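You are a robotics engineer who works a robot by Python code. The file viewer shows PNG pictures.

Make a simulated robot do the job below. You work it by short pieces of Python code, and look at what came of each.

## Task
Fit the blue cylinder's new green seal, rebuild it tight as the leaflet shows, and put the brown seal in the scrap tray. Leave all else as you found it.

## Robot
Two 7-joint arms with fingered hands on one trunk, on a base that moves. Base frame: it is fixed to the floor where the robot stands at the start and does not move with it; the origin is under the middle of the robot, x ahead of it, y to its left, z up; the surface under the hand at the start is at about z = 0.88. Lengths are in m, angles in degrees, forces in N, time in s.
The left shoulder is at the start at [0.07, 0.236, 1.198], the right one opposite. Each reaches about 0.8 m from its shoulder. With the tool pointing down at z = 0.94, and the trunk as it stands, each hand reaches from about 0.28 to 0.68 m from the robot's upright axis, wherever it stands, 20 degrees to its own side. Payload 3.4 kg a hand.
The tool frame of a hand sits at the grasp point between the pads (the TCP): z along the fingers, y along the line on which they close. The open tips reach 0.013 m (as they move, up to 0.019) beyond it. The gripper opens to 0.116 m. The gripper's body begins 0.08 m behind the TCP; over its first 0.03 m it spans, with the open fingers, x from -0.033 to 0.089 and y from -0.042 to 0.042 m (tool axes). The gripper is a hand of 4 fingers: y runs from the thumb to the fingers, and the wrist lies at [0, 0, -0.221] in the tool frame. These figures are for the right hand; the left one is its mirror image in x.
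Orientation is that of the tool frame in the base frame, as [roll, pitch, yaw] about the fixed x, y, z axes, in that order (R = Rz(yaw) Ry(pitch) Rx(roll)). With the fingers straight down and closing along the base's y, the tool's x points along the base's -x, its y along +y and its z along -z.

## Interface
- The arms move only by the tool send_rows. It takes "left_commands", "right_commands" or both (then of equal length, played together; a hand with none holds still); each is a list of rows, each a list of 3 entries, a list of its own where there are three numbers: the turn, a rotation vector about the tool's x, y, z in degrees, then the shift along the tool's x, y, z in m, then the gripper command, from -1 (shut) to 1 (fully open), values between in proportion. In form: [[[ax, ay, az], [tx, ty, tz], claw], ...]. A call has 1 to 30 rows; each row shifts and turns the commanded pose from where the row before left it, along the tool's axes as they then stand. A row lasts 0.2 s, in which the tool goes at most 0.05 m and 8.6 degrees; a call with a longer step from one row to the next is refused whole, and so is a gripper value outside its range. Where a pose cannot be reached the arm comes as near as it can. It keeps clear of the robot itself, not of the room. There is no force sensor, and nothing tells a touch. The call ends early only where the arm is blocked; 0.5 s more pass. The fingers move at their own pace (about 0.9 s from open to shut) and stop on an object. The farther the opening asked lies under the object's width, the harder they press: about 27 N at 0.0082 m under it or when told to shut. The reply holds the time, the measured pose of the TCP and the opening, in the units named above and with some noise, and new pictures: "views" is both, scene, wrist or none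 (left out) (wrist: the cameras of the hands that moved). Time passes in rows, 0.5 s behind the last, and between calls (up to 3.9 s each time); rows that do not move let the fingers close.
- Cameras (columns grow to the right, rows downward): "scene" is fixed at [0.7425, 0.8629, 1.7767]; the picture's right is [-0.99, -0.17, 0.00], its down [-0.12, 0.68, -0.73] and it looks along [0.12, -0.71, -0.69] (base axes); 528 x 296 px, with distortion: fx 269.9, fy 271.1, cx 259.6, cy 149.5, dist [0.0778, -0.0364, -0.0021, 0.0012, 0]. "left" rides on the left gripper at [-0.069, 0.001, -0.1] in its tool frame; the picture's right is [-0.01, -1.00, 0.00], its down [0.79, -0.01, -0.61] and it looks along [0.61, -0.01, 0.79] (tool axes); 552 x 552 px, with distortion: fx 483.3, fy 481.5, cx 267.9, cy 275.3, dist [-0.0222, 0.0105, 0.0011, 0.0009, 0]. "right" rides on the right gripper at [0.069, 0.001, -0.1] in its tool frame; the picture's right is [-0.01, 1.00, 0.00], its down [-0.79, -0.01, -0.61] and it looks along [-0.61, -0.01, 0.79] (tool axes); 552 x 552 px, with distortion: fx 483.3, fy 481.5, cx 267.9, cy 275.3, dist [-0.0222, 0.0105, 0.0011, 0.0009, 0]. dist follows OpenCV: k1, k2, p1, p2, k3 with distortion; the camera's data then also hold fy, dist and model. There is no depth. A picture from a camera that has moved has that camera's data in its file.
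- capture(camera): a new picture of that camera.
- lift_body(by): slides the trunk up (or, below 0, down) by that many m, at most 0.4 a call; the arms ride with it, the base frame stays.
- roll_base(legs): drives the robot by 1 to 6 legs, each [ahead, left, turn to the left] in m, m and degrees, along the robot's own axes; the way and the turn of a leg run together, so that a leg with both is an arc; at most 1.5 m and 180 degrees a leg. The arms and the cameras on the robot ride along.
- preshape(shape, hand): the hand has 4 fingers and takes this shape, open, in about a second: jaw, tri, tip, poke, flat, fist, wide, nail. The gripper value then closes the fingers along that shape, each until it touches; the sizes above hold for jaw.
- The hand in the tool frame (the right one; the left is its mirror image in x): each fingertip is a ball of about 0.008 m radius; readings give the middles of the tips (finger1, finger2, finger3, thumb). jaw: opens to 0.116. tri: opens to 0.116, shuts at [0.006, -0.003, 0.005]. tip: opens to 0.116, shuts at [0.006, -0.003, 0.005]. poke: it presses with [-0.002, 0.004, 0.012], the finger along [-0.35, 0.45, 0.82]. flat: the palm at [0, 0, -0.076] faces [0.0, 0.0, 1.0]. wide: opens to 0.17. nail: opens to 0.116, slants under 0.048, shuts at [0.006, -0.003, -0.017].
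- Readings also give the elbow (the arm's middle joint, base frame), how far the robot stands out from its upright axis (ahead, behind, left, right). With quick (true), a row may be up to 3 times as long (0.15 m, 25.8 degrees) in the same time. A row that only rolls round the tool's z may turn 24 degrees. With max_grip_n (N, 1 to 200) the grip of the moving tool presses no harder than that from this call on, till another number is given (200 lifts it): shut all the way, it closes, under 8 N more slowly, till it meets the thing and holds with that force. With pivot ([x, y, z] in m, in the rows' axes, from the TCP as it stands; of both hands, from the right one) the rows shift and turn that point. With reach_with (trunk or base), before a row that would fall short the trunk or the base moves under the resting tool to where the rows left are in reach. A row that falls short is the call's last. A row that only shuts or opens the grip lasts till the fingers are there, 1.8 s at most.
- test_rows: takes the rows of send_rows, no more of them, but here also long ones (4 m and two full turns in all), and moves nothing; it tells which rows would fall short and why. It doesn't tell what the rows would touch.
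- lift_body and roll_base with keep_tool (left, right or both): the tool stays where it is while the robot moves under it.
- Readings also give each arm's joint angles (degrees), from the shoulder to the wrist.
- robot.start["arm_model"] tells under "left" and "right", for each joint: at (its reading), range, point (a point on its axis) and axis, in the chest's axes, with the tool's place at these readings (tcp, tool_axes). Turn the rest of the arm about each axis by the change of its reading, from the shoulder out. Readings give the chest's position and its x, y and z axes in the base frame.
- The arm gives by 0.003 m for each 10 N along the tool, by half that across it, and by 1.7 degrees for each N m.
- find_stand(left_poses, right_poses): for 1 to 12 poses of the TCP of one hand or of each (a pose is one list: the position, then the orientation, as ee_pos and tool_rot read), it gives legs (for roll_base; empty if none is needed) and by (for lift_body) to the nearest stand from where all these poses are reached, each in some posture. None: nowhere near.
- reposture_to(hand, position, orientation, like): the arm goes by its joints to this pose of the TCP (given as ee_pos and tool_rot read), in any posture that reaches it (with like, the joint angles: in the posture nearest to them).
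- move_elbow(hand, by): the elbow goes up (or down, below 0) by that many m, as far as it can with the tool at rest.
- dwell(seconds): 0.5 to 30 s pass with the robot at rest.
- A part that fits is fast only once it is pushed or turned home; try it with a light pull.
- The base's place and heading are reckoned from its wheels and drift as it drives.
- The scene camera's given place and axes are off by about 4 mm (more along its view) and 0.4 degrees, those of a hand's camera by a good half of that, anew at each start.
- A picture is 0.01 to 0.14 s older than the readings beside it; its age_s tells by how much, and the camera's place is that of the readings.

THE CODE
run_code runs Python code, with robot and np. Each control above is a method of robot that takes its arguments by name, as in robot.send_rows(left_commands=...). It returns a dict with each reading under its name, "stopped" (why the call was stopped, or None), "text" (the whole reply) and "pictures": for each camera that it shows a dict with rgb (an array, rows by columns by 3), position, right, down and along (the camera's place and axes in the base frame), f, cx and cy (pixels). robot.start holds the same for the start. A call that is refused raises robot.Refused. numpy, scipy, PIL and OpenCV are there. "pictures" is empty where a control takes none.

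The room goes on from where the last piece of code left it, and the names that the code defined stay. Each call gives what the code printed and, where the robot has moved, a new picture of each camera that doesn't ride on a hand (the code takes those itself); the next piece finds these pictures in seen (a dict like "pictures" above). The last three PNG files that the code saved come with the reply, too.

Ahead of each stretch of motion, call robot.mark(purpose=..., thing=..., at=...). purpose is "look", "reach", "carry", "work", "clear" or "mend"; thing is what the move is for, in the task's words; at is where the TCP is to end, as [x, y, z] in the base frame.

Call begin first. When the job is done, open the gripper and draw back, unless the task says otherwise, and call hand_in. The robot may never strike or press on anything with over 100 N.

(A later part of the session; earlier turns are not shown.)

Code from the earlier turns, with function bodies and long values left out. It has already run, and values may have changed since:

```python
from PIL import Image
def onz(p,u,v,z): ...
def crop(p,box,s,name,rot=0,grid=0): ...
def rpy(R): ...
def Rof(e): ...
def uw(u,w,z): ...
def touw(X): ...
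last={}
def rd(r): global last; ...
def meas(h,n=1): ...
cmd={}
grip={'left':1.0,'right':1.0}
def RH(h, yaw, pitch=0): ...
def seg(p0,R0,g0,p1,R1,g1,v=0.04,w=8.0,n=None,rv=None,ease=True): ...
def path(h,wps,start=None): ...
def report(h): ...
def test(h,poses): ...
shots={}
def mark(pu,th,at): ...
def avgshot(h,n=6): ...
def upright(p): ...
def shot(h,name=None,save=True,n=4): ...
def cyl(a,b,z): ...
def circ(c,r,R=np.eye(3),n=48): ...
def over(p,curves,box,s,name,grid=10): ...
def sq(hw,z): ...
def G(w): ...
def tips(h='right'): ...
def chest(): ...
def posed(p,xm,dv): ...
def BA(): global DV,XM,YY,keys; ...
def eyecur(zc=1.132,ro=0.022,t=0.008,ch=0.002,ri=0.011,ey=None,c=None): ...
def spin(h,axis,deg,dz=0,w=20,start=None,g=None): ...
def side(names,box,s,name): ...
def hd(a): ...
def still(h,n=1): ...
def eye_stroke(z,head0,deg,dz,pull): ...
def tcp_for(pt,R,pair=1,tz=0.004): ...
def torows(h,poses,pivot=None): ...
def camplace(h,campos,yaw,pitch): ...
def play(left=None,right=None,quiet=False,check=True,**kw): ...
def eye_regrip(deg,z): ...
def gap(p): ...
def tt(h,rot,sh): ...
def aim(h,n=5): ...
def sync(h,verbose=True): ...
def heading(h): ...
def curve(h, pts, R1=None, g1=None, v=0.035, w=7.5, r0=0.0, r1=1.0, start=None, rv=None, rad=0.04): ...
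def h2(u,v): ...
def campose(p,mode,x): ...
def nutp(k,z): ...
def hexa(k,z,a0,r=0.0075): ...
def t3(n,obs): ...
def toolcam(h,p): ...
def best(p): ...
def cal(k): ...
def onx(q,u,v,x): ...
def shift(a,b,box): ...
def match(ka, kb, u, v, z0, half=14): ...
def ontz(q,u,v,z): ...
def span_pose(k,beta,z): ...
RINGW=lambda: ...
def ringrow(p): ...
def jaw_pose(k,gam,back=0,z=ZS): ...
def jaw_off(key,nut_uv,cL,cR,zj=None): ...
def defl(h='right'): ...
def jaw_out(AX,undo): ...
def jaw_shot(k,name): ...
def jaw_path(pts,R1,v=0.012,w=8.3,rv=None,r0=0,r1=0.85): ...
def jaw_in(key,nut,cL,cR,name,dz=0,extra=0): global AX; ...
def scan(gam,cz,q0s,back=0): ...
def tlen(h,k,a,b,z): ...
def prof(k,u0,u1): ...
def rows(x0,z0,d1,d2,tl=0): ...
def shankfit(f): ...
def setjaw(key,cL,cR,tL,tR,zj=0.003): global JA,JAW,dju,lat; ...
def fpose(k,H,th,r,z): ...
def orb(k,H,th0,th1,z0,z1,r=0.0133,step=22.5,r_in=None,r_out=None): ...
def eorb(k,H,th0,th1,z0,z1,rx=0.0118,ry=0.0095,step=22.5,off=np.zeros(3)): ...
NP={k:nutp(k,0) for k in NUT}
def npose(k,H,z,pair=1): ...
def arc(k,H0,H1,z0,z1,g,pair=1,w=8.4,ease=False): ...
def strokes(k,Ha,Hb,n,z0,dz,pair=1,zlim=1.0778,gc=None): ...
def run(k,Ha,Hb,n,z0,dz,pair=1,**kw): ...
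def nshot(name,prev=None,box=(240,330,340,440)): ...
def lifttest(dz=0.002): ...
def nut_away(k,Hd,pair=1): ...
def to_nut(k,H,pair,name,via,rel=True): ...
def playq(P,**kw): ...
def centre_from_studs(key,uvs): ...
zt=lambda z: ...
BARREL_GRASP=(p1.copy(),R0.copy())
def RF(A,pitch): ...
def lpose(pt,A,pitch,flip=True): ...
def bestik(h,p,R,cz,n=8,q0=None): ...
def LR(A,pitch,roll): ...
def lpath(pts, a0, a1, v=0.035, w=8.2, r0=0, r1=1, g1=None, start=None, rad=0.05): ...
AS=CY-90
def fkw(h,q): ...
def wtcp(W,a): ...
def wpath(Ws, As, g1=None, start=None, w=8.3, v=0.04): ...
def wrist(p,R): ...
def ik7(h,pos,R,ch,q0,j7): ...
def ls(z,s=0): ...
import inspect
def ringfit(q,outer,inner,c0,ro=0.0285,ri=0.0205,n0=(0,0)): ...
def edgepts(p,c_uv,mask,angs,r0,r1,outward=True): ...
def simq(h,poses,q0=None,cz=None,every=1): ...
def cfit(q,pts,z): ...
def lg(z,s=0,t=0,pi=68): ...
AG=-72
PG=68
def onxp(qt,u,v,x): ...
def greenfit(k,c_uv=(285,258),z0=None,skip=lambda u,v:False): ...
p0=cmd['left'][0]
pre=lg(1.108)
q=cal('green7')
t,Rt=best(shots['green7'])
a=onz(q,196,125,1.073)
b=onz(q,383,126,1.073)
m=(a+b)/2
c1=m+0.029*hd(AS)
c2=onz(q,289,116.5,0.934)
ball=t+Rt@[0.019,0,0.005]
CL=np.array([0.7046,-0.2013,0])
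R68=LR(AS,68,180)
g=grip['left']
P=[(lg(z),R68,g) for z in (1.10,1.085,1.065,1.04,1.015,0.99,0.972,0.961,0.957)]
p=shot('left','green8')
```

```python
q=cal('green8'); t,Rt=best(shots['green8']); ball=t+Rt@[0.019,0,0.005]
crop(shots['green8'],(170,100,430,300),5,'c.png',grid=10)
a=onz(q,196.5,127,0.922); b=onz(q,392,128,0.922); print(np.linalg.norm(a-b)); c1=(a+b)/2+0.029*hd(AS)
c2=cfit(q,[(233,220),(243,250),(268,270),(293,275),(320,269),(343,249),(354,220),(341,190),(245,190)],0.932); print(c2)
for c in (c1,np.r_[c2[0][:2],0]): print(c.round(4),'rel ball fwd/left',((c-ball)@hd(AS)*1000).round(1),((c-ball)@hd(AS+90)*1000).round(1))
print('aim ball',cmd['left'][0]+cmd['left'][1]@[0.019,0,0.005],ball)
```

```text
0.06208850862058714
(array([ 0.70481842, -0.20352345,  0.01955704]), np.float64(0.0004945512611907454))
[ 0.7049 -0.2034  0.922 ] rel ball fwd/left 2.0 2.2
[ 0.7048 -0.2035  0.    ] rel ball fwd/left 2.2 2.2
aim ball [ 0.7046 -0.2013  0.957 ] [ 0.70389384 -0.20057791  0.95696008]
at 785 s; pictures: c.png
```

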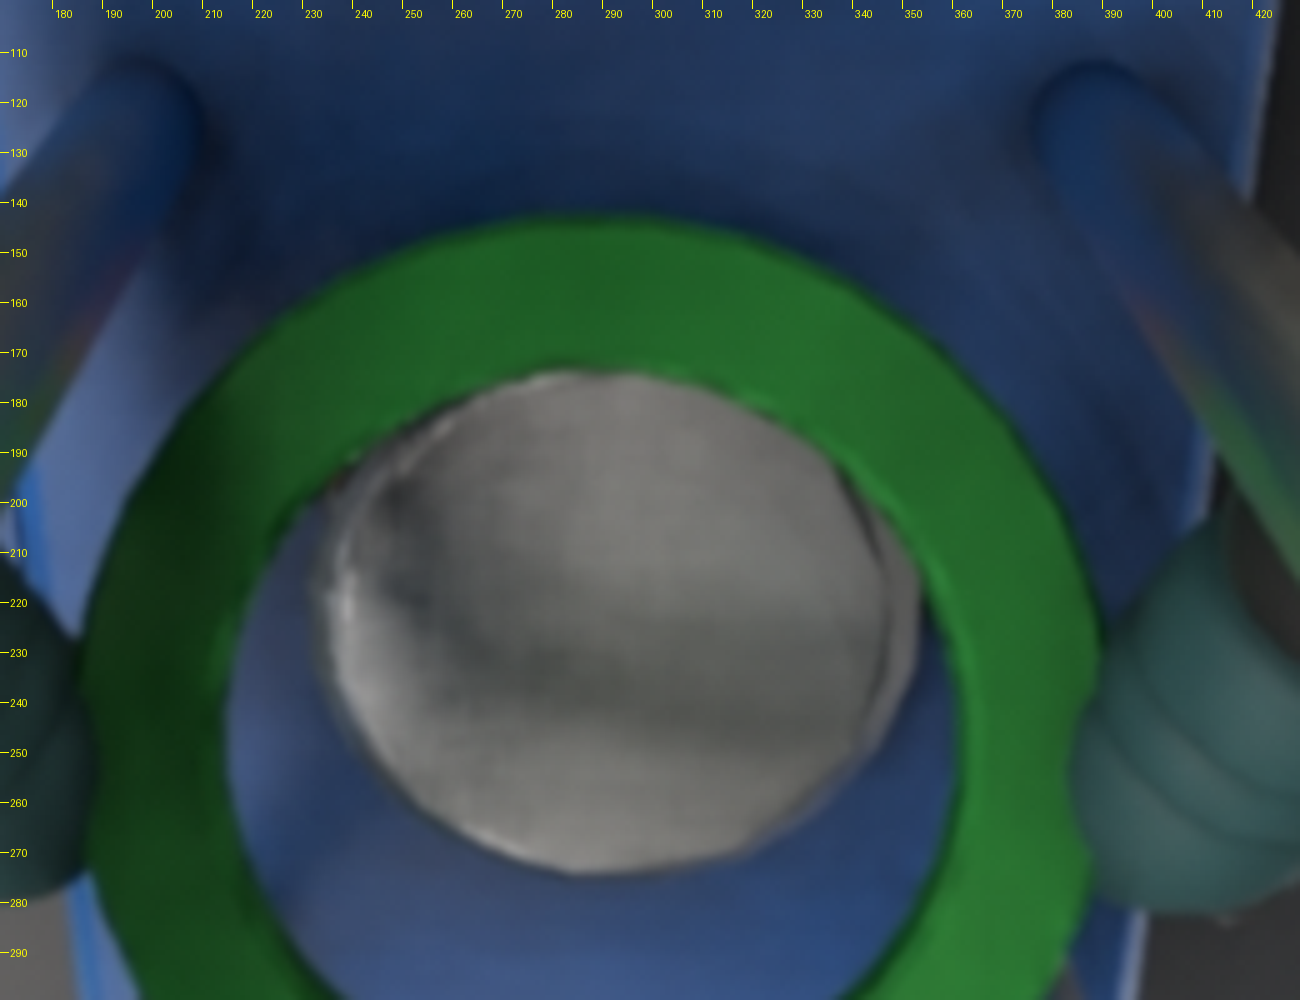

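```python
P=[(lg(z,s,t_),R68,g) for z,s,t_ in ((0.953,0,0.0015),(0.947,0,0.0018),(0.941,0,0.0018),(0.937,0.001,0.0018),(0.934,0.002,0.0018),(0.932,0.0027,0.0018))]
play(left=P,max_grip_n=2.5); defl('left')
p=shot('left','green9'); p['aim']=cmd['left']
greenfit('green9',skip=lambda u,v:220<v<285)
```

```text
left pos [ 0.703  -0.2065  0.9509] err mm [-0.9  0.2 -0.6] deg [-0.1  0.1  0.1] w 0.0479 q [89.0, 3.7, -95.4, 45.6, -20.5, 55.0, -170.1] t 787.2
  tool-frame err mm [ 0.5 -0.9  0.4] deg [-0.1 -0.1 -0.1] tips y [32.1, 32.2, -32.9, -31.9] z [4.9, 3.5, 4.9, 4.8]
mid centre [ 0.7044 -0.2025  0.9315] rel ball fwd/left/up mm -1.6 -0.6 0.0 tilt fwd 16.5 side -3.1 res 0.18 0.37
at 787 s; pictures: scene, green9.png
```

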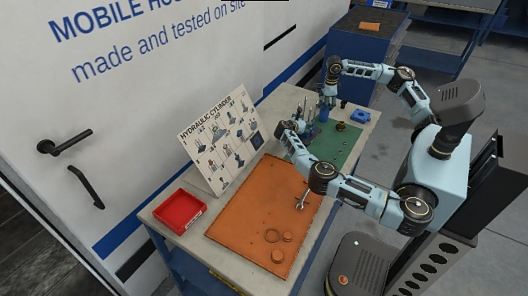

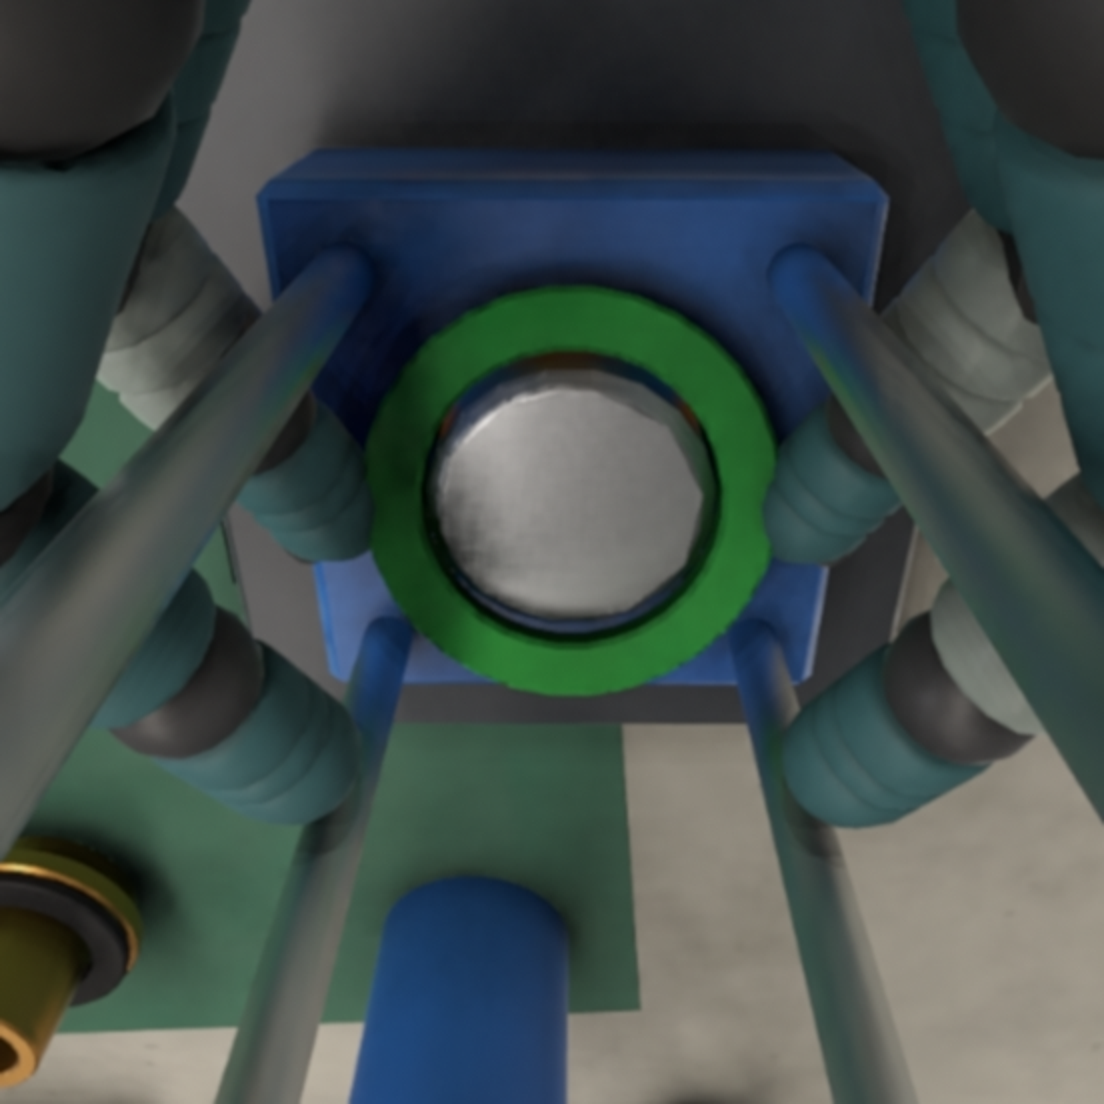

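```python
p0=cmd['left'][0]
play(left=[(p0,R68,G(w)) for w in (0.053,0.058,0.063,0.068)],max_grip_n=2.5); defl('left')
p=shot('left','green10'); p['aim']=cmd['left']
greenfit('green10',c_uv=(285,240))
```

```text
left pos [ 0.703  -0.2063  0.9507] err mm [-0.9  0.4 -0.8] deg [-0.1  0.1  0.1] w 0.0668 q [88.9, 3.8, -95.4, 45.7, -20.5, 55.0, -170.1] t 789.7
  tool-frame err mm [ 0.7 -1.   0.3] deg [-0.1 -0.1 -0.1] tips y [41.3, 40.9, -42.4, -42.0] z [5.2, 4.5, 4.4, 5.3]
mid centre [ 0.7045 -0.2034  0.9259] rel ball fwd/left/up mm -0.8 -0.1 -5.6 tilt fwd -0.6 side 0.4 res 0.22 0.96
at 790 s; pictures: scene, green10.png
```

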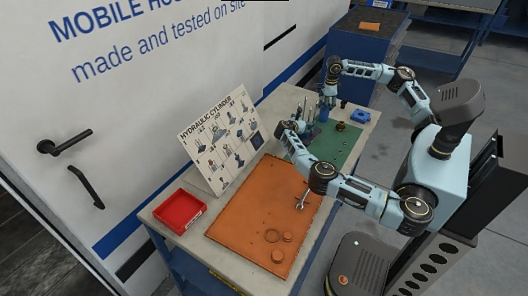

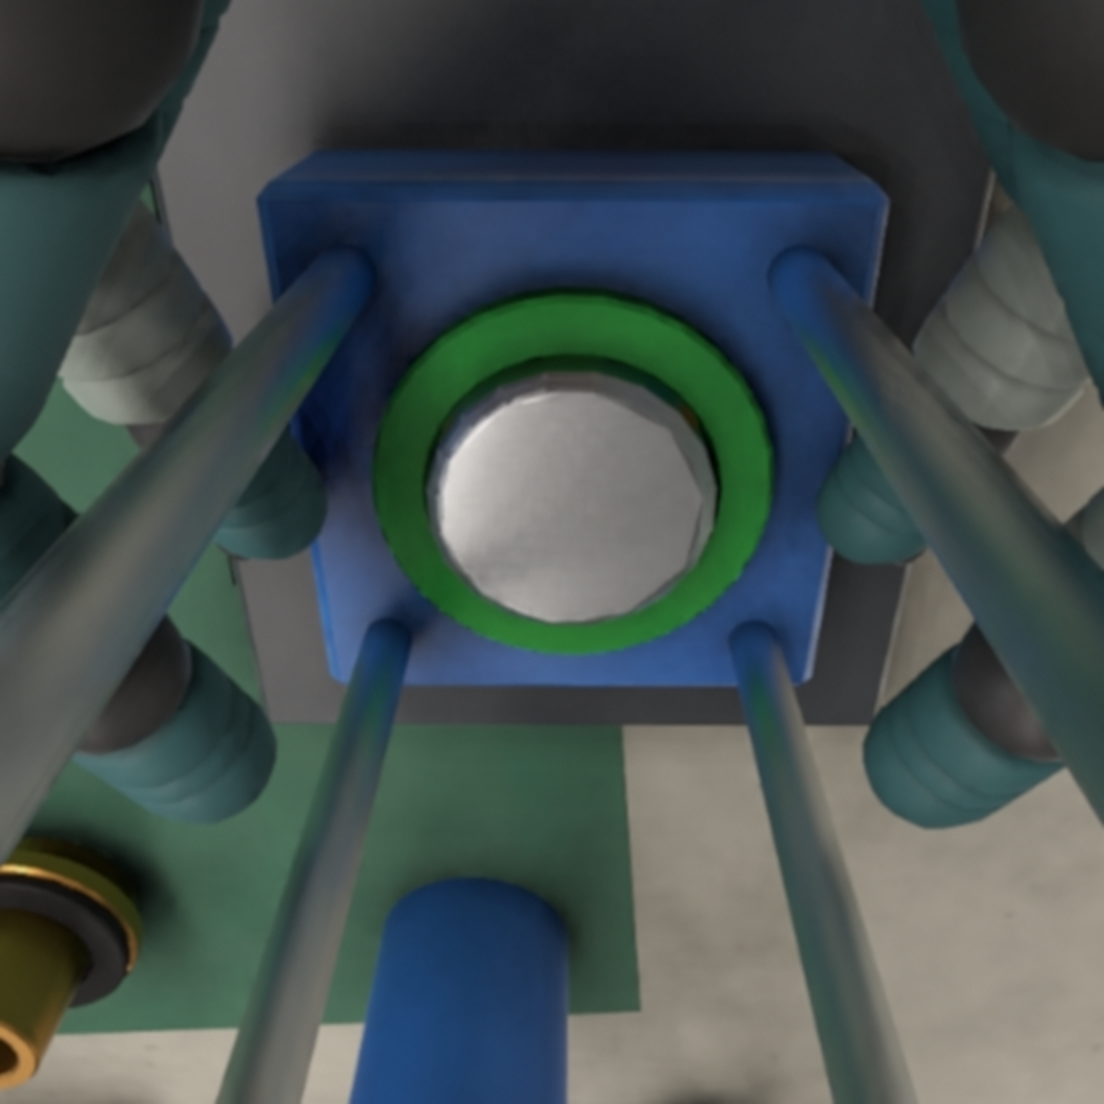

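```python
print(list(shots.keys()))
def show(n):
    v=globals().get(n)
    if isinstance(v,tuple) and len(v)>=2 and np.shape(v[1])==(3,3): print(n,np.round(v[0],4),'z',v[1][:,2].round(3),'x',v[1][:,0].round(3),v[2:])
    else: print(n,v)
for n in ['HOLD','SP_HOME','BARREL_SET','BARREL_GRASP','ROD_SET','ROD_GRASP','GLAND_SET','GLAND_GRASP','HEAD_SET','HEAD_GRASP','EYE_GRASP','RIB_GRASP3']: show(n)
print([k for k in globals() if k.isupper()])
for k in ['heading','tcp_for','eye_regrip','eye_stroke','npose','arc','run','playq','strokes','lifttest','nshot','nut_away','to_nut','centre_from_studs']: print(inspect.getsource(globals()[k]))
```

```text
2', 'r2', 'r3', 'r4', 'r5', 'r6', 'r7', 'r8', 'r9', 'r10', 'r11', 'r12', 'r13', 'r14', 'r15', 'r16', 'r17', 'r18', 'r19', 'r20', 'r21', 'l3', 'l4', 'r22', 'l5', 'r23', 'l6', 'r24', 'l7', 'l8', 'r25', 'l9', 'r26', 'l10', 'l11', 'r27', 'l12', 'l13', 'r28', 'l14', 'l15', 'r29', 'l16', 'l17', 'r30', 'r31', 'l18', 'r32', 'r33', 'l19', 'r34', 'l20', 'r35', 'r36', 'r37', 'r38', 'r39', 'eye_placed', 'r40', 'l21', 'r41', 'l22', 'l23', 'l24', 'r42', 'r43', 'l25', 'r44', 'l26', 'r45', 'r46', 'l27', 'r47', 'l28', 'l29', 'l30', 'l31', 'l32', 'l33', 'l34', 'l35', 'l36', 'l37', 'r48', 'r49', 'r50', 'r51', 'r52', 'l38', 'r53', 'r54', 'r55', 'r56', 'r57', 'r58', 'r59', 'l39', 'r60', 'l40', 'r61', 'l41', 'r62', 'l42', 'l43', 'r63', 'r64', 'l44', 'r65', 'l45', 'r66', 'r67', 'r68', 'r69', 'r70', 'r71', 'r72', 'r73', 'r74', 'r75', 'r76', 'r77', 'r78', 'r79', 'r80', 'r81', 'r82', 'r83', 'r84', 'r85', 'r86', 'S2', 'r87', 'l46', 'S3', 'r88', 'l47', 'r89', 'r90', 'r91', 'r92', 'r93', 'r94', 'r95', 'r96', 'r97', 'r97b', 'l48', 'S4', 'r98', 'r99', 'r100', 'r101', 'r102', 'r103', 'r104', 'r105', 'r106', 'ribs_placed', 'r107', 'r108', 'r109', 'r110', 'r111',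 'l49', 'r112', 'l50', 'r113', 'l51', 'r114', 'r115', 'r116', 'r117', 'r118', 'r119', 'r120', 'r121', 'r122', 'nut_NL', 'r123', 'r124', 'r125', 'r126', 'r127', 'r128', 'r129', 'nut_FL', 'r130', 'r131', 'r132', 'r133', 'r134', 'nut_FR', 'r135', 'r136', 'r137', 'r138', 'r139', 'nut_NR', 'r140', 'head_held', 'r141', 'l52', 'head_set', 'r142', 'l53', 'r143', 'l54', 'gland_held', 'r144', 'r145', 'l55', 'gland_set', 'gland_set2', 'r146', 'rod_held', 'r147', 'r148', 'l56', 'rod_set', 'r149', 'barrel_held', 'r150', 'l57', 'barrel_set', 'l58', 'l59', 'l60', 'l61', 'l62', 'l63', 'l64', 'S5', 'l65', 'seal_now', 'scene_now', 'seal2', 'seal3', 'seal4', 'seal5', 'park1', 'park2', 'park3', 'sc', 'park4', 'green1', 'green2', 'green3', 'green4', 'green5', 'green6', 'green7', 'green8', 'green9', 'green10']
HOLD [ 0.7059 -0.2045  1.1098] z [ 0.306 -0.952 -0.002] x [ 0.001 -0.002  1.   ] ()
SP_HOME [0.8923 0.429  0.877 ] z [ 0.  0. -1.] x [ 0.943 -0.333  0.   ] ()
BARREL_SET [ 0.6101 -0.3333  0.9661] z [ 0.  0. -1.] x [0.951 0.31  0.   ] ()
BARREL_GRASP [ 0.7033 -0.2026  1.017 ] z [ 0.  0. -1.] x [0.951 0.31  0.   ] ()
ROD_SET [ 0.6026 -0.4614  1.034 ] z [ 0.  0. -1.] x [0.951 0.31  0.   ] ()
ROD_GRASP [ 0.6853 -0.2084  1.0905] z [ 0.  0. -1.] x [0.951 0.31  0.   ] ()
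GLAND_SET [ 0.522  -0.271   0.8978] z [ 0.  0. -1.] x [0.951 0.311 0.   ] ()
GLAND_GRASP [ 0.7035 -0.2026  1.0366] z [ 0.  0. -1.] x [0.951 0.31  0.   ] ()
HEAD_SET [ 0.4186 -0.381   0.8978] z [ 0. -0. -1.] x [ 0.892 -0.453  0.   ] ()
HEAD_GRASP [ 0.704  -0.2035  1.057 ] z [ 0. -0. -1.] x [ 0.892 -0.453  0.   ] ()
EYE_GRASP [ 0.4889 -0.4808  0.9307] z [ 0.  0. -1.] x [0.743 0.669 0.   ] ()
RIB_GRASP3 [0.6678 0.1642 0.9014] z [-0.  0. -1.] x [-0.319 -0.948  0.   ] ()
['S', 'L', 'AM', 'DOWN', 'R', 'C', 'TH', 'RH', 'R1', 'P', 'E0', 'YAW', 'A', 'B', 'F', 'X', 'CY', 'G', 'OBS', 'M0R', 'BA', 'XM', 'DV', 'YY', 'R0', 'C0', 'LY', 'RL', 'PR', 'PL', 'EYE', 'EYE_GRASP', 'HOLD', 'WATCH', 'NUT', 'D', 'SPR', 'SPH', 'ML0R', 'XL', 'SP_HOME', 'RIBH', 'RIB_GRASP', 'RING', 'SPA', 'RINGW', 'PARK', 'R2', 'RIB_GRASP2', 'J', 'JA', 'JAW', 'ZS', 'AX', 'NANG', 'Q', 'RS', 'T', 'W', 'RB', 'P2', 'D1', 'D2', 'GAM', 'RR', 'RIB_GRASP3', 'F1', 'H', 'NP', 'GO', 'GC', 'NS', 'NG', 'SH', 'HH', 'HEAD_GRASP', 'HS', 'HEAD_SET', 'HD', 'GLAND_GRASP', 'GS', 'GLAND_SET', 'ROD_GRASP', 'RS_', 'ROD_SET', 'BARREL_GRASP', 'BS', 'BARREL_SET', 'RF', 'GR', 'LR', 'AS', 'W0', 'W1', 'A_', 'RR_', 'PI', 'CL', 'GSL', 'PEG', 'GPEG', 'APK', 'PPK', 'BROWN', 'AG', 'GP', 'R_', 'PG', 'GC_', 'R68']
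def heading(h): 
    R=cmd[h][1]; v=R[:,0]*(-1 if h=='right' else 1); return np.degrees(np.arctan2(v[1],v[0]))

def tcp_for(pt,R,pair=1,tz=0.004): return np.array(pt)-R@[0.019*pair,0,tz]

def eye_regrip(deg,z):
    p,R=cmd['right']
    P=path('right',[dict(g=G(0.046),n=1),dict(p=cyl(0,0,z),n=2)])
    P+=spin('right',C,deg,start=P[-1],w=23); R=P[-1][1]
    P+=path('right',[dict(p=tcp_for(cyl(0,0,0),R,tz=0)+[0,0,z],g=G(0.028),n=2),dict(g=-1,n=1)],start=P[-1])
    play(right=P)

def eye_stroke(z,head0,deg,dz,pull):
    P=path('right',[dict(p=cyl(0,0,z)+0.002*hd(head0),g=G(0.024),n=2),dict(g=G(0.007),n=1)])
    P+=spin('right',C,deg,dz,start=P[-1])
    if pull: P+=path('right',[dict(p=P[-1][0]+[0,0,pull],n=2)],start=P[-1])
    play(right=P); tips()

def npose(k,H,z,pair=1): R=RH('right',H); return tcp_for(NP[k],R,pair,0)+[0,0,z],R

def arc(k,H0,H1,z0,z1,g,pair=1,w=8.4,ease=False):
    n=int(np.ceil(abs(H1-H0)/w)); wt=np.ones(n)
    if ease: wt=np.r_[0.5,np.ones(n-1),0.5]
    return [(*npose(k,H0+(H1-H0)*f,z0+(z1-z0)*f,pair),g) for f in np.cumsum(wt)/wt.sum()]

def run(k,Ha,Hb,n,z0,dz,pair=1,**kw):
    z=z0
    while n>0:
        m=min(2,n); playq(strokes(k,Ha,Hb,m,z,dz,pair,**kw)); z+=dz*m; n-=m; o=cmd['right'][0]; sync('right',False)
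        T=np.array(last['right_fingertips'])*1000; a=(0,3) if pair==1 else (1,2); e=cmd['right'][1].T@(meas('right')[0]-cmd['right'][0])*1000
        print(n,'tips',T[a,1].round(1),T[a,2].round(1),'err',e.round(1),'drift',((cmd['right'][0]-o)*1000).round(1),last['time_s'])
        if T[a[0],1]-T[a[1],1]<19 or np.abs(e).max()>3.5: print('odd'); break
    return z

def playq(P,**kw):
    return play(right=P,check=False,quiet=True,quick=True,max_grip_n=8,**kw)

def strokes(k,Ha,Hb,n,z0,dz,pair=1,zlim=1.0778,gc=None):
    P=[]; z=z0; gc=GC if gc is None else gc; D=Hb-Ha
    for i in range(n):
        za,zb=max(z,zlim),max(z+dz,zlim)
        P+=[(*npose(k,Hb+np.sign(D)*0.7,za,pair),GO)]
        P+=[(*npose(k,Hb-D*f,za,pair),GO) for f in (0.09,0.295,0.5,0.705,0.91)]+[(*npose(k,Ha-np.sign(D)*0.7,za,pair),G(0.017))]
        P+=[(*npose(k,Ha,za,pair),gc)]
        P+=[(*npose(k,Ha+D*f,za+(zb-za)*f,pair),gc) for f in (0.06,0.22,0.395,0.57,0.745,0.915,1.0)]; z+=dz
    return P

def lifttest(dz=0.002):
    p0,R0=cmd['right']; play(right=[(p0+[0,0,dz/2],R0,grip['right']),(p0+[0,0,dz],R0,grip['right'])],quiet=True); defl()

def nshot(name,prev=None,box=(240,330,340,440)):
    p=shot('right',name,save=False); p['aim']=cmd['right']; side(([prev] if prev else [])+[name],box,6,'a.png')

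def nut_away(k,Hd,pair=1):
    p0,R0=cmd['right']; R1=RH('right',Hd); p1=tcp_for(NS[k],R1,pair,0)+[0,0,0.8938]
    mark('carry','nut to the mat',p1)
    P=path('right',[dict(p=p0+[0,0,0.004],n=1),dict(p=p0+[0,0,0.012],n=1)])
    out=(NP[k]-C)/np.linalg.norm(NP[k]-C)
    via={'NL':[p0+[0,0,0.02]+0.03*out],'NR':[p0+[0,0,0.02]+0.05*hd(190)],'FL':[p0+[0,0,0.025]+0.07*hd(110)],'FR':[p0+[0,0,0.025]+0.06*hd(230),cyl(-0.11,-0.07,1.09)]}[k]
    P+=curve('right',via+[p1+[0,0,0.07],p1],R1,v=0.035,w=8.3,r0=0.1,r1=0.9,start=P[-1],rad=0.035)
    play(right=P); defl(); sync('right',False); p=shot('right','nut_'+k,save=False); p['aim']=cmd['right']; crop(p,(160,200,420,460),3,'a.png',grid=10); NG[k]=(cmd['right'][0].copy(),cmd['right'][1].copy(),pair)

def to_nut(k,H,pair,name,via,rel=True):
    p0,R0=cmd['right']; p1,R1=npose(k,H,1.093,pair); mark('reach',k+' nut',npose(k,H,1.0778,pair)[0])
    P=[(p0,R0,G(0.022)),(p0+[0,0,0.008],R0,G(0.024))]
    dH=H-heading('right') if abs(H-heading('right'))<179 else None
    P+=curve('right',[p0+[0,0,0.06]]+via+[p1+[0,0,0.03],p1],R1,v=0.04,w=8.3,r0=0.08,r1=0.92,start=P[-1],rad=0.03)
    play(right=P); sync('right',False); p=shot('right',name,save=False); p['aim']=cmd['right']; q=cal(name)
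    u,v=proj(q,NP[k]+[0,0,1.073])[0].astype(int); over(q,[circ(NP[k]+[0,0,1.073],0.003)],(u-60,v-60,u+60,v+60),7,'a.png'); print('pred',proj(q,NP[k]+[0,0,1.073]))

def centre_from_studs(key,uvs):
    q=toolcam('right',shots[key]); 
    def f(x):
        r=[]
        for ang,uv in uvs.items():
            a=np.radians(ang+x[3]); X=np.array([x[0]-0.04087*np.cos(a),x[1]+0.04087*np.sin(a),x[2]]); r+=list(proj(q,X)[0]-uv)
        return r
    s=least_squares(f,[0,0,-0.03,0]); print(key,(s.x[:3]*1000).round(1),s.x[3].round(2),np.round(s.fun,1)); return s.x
at 790 s; pictures: none, as the robot has not moved
```

```python
side(['l60','l61','l62','l63'],(150,100,430,400),1,'c.png')
for k in ['l59','l60','l61','l62','l63','l64']: print(k,shots[k]['tcp'],'aim' in shots[k])
```

```text
l59 [ 0.7041 -0.2038  0.9541] True
l60 [ 0.7042 -0.2011  0.9492] True
l61 [ 0.704  -0.2009  0.9497] True
l62 [ 0.7057 -0.2012  0.956 ] True
l63 [ 0.7049 -0.1992  0.9497] True
l64 [ 0.7046 -0.2004  0.9604] True
at 790 s; pictures: c.png
```

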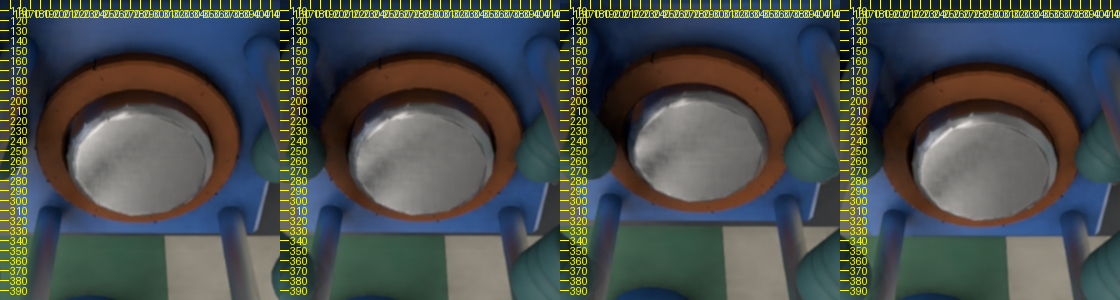

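```python
ims=[]
for k,box in (('l60',(170,130,410,350)),('green10',(170,125,410,345))):
    q=cal(k)
    if k=='l60': c=np.array([0.7041,-0.2003,0])
    else: c=np.array([0.7046,-0.2034,0])
    over(q,[circ(c+[0,0,0.928],0.0287),circ(c+[0,0,0.934],0.0195)],box,4,'c.png'); ims.append(Image.open('c.png').copy())
W=Image.new('RGB',(1920,880)); W.paste(ims[0],(0,0)); W.paste(ims[1],(960,0)); W.save('c.png')
```

```text
at 790 s; pictures: c.png
```

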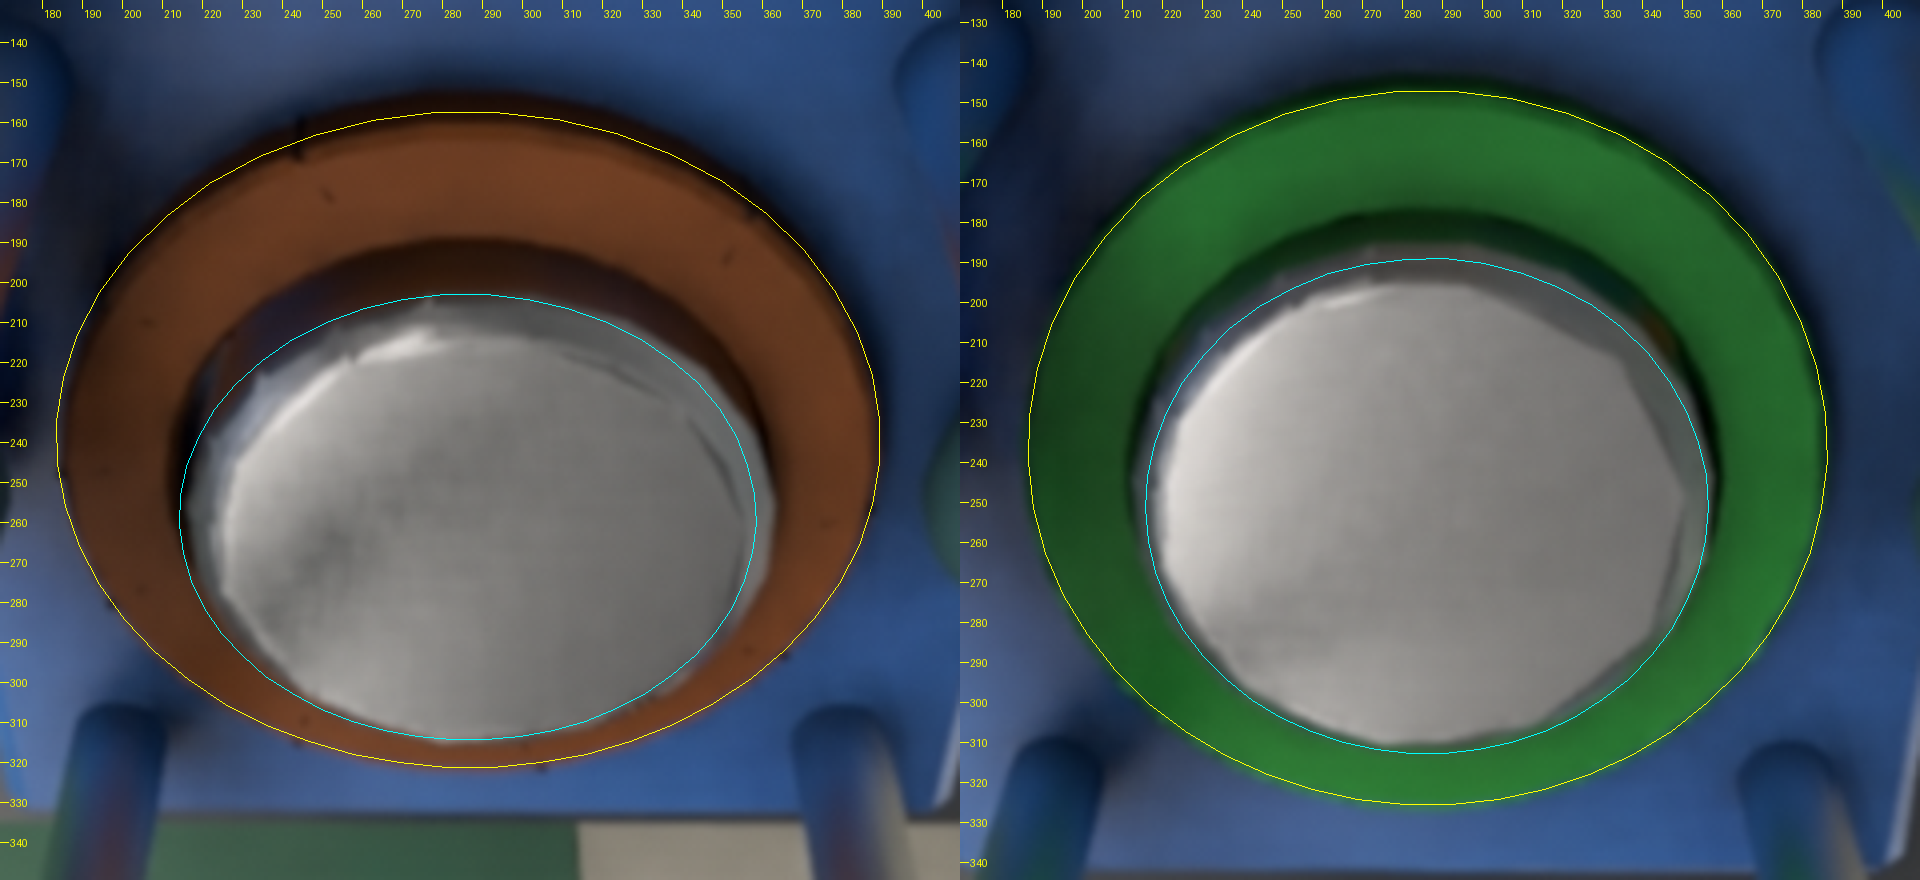

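```python
for n in ['WATCH','OBS']: show(n)
for k in ['l19','l20','l21','l37','l40','l45','l46','l48','l49','l50','l51','l52','l53','l54','l55','l56','l57']:
    p=shots[k]; print(k,p['tcp'].round(3),'z',p['R'][:,2].round(2),'x',p['R'][:,0].round(2))
W=Image.new('RGB',(1656,552))
for i,k in enumerate(['l51','l53','l57']): W.paste(Image.fromarray(shots[k]['rgb']),(552*i,0))
W.save('c.png')
```

```text
WATCH [ 0.6591 -0.0729  1.0736] z [ 0.209 -0.737 -0.643] x [ 0.175 -0.619  0.766] ()
OBS {'r1': {'NL': (117.2, 351.5), 'NR': (183.2, 357.8), 'FR': (196.5, 302.5), 'tport': (148.8, 393), 'hole': (160.5, 333.7), 'bport': (177.3, 445.8), 'pNR': (244, 470), 'pNL': (115.5, 456.8), 'mat': (349, 408)}, 'r2': {'NL': (123.5, 217), 'NR': (253, 223.25), 'FR': (266, 150.25), 'FL': (156.75, 146), 'tport': (183.5, 299), 'hole': (203, 201.75), 'bport': (216.1, 438.7), 'pNR': (327.1, 479.9), 'pNL': (110.9, 463.1), 'mat': (478.5, 383)}, 'r4': {'NL': (248.25, 373.75), 'NR': (305.75, 485.75), 'FR': (418, 423.75), 'hole': (328.5, 410.3), 'tport': (218.3, 467.5), 'bport': (233.8, 531.3)}, 'r5': {'NL': (231.8, 438.2), 'FL': (331.8, 423.2), 'FR': (355.3, 532.8), 'hole': (289.5, 492), 'tport': (192.8, 508.5)}, 'r6': {'NR': (216.75, 509.25), 'FR': (368.75, 505.75)}, 'r7': {'NL': (213.25, 327.75), 'FL': (360.75, 324.75), 'NR': (200.25, 485.25), 'FR': (381.25, 481.25)}, 'r9': {'NL': (211.25, 333.25), 'FL': (359.25, 330.25), 'NR': (198.25, 493.25), 'FR': (379.75, 489.75)}, 'r15': {'FL': (169.75, 430.75), 'NL': (321.75, 523.25), 'mat': (368.25, 301.25)}, 'r16': {'NR': (168.75, 437.25), 'FR': (325.25, 528.25)}, 'r19': {'NR': (171.75, 495.25), 'FL': (402.25, 446.25)}, 'r42': {'FR': (245.5, 310.2), 'hole': (284.5, 441.8), 'mat': (364.8, 295.5)}, 'r43': {'NR': (285.8, 412.8)}}
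l19 [ 0.705 -0.205  1.109] z [ 0.31 -0.95 -0.  ] x [ 0. -0.  1.]
l20 [ 0.705 -0.205  1.11 ] z [ 0.31 -0.95 -0.  ] x [ 0. -0.  1.]
l21 [ 0.704 -0.202  1.109] z [ 0.3  -0.95 -0.  ] x [ 0. -0.  1.]
l37 [0.67  0.169 0.931] z [ 0.  0. -1.] x [-0.32 -0.95 -0.  ]
l40 [ 0.659 -0.072  1.072] z [ 0.21 -0.74 -0.64] x [ 0.18 -0.62  0.77]
l45 [ 0.659 -0.072  1.072] z [ 0.21 -0.74 -0.64] x [ 0.18 -0.62  0.77]
l46 [0.776 0.382 1.128] z [ 0.04 -0.42 -0.91] x [ 0.08 -0.9   0.42]
l48 [0.775 0.382 1.13 ] z [ 0.04 -0.42 -0.91] x [ 0.08 -0.9   0.42]
l49 [0.775 0.384 1.33 ] z [ 0.04 -0.42 -0.91] x [ 0.08 -0.9   0.42]
l50 [0.777 0.38  1.331] z [ 0.03 -0.42 -0.91] x [ 0.08 -0.91  0.42]
l51 [0.776 0.382 1.33 ] z [ 0.03 -0.42 -0.91] x [ 0.08 -0.9   0.42]
l52 [0.775 0.383 1.33 ] z [ 0.04 -0.42 -0.91] x [ 0.08 -0.9   0.42]
l53 [0.775 0.383 1.33 ] z [ 0.03 -0.42 -0.91] x [ 0.08 -0.9   0.42]
l54 [0.775 0.383 1.33 ] z [ 0.03 -0.42 -0.91] x [ 0.08 -0.9   0.42]
l55 [0.775 0.383 1.33 ] z [ 0.03 -0.42 -0.91] x [ 0.08 -0.9   0.42]
l56 [0.775 0.382 1.331] z [ 0.03 -0.42 -0.91] x [ 0.08 -0.9   0.42]
l57 [0.774 0.382 1.329] z [ 0.03 -0.42 -0.91] x [ 0.08 -0.9   0.42]
at 790 s; pictures: c.png
```

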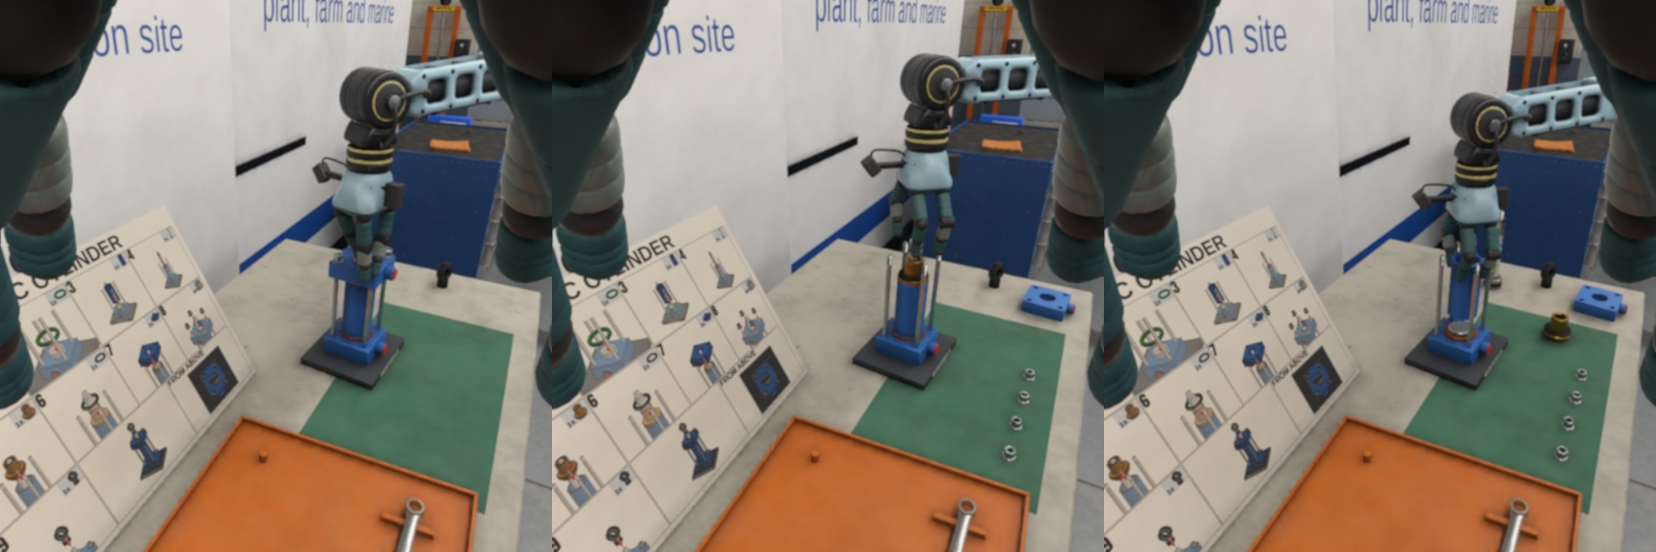

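```python
p0=cmd['left'][0]
mark('clear','green seal',p0+[0,0,0.22])
play(left=[(p0+[0,0,0.003],R68,G(0.076)),(p0+[0,0,0.008],R68,G(0.084))],quiet=True)
mark('carry','barrel',BARREL_GRASP[0])
r=rd(robot.lift_body(by=0.215)); print(r['stopped'],r['chest position'])
sync('left'); sync('right'); report('right'); tips('right')
p=shot('right','barrel_held2',save=False); p['aim']=cmd['right']; side(['barrel_held','barrel_held2'],(0,0,552,552),2,'c.png')
```

```text
None [0.2315, 0.1437, 1.2832]
sync left drift [ -0.4  -0.3 214. ] [ 0.01  0.   -0.01] meas-aim [ 0.7 -1.  -0.7]
sync right drift [ 1.00e-01 -0.00e+00  2.15e+02] [ 0.  0. -0.] meas-aim [-1.2 -2.8 -2.6]
right pos [ 0.6089 -0.3369  1.1777] err mm [-1.2 -2.8 -2.6] deg [ 0.2 -0.  -0.1] w 0.0323 q [111.9, 51.7, -100.5, 80.6, -77.9, 98.7, -100.2] t 794.2
[[0.0189, 0.0212, 0.0031], [-0.0187, 0.0211, 0.0043], [-0.0196, -0.0206, 0.0043], [0.0191, -0.0225, 0.0036]]
at 794 s; pictures: scene
```

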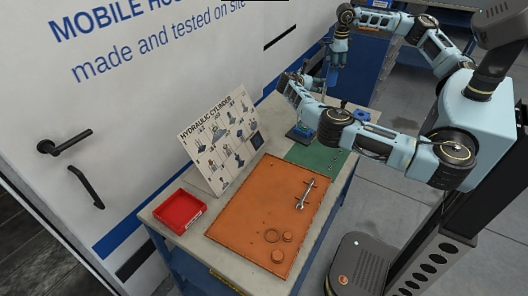

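```python
side(['barrel_held','barrel_held2'],(100,150,480,552),2,'c.png')
SB=(np.array([0.84,0.15,1.17]),LR(-111,38,0))
p0=cmd['left'][0]
PL=lpath([p0-0.10*hd(AS)+[0,0,0.015],SB[0]],(AS,68,180),(-111,38,0),v=0.04,r0=0.06,r1=1.0,rad=0.05,g1=G(0.084))
print(len(PL)); test('left',PL); simq('left',PL,every=4)
```

```text
27
every row is in reach
left fingertips at the last pose, as now bent (base frame): [[0.798, 0.179, 1.155], [0.787, 0.152, 1.179], [0.881, 0.116, 1.179], [0.891, 0.143, 1.155]]
0 [ 0.705 -0.203  1.174] [90, 4, -96, 45, -20, 56, -170] elbow uw [0.501 0.451 1.279] e 0.0 0.0
4 [ 0.731 -0.153  1.183] [94, 13, -101, 53, -18, 57, -150] elbow uw [0.498 0.494 1.299] e 0.0 0.0
8 [ 0.755 -0.097  1.186] [101, 21, -109, 59, -15, 59, -120] elbow uw [0.487 0.531 1.326] e 0.0 0.0
12 [ 0.776 -0.039  1.183] [107, 27, -116, 64, -14, 62, -90] elbow uw [0.472 0.563 1.347] e 0.0 0.0
16 [0.795 0.019 1.179] [113, 33, -123, 67, -14, 65, -61] elbow uw [0.455 0.587 1.363] e 0.0 0.0
20 [0.815 0.077 1.175] [117, 37, -129, 67, -16, 69, -32] elbow uw [0.439 0.605 1.374] e 0.0 0.0
24 [0.835 0.135 1.171] [121, 40, -135, 66, -19, 74, -4] elbow uw [0.427 0.618 1.381] e 0.0 0.0
26 [0.84 0.15 1.17] [122, 40, -137, 65, -19, 75, 3] elbow uw [0.424 0.62  1.383] e 0.0 0.0
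at 794 s; pictures: scene, c.png
```

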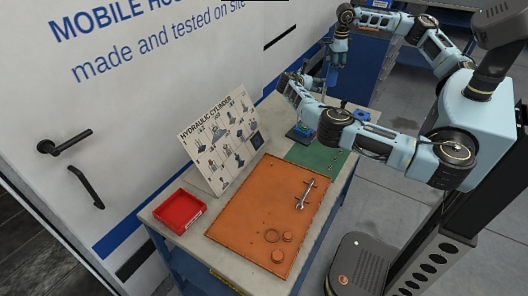

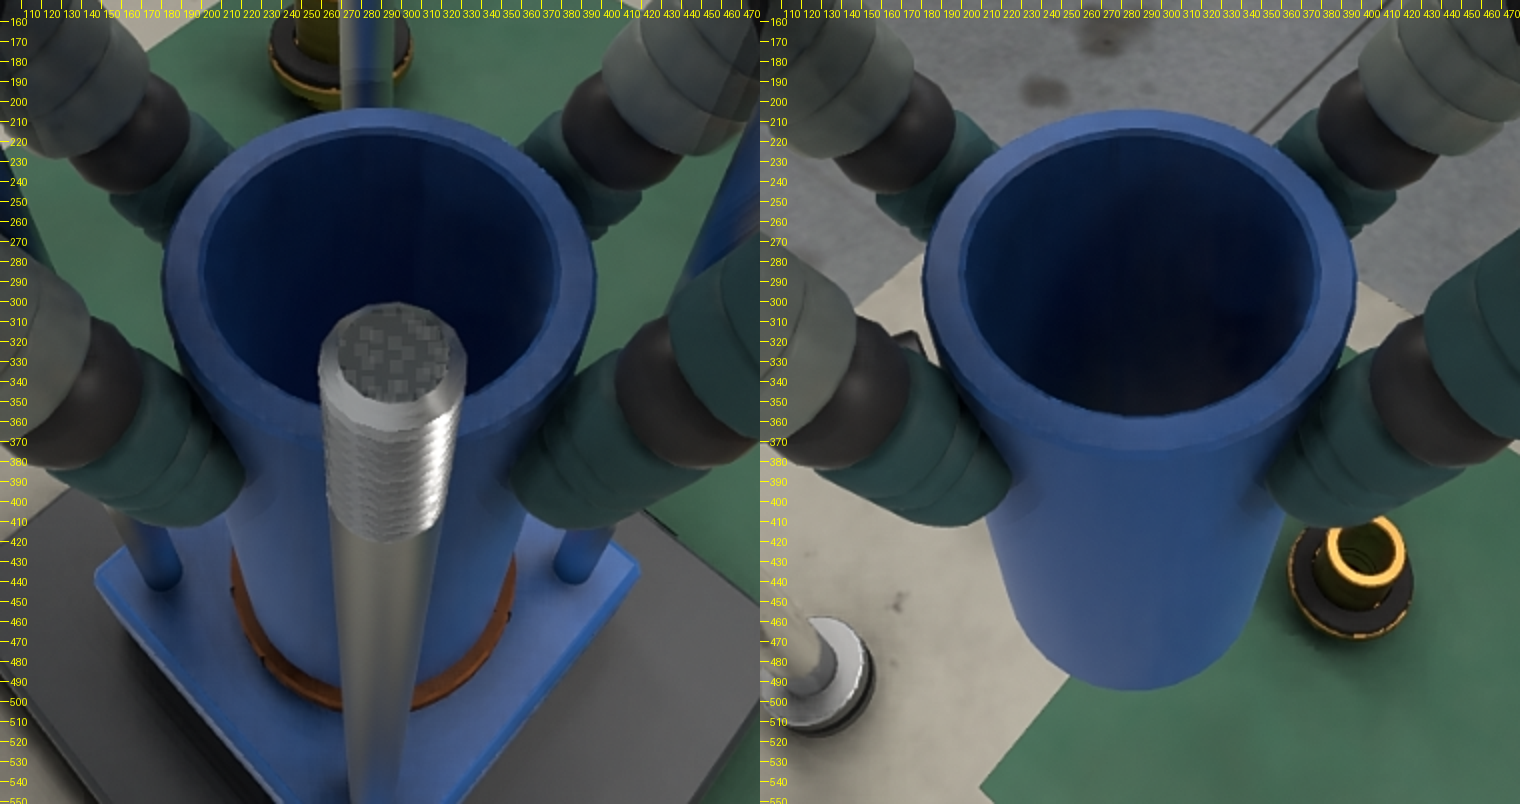

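```python
PL=lpath([p0-0.10*hd(AS)+[0,0,0.015],SB[0]],(AS,68,180),(-111,38,0),v=0.04,r0=0.06,r1=1.0,rad=0.05,g1=G(0.084))
bg,Rb=BARREL_GRASP
pr=cmd['right']
PR_=[(pr[0],pr[1],-1)]*9+curve('right',[np.r_[bg[:2],1.195],np.r_[bg[:2],1.10]],Rb,v=0.025,rad=0.018)
print(len(PR_)); 
mark('carry','barrel',bg)
play(left=PL,right=PR_); sync('right'); defl('right')
p=shot('right','bar1'); p['aim']=cmd['right']
p=shot('left','bar1l'); p['aim']=cmd['left']
```

```text
21
left pos [0.8394 0.1498 1.171 ] err mm [-0.6 -0.2  1. ] deg [-0.3  0.  -0.1] w 0.0837 q [116.3, 44.5, -123.4, 65.9, -29.5, 76.8, 8.5] t 801.1
right pos [ 0.7031 -0.2018  1.0996] err mm [-0.2  0.8 -0.4] deg [ 0.1  0.  -0.1] w 0.0323 q [102.0, 27.9, -101.8, 71.1, -78.1, 87.5, -87.0] t 801.1
sync right drift [-0.1 -0.1  0.1] [-0.  0. -0.] meas-aim [-0.1  0.8 -0.5]
  tool-frame err mm [ 0.1 -0.8  0.5] deg [0.1 0.  0.1] tips y [21.2, 21.1, -20.6, -22.5] z [3.1, 4.3, 4.3, 3.6]
at 801 s; pictures: scene, bar1.png, bar1l.png
```

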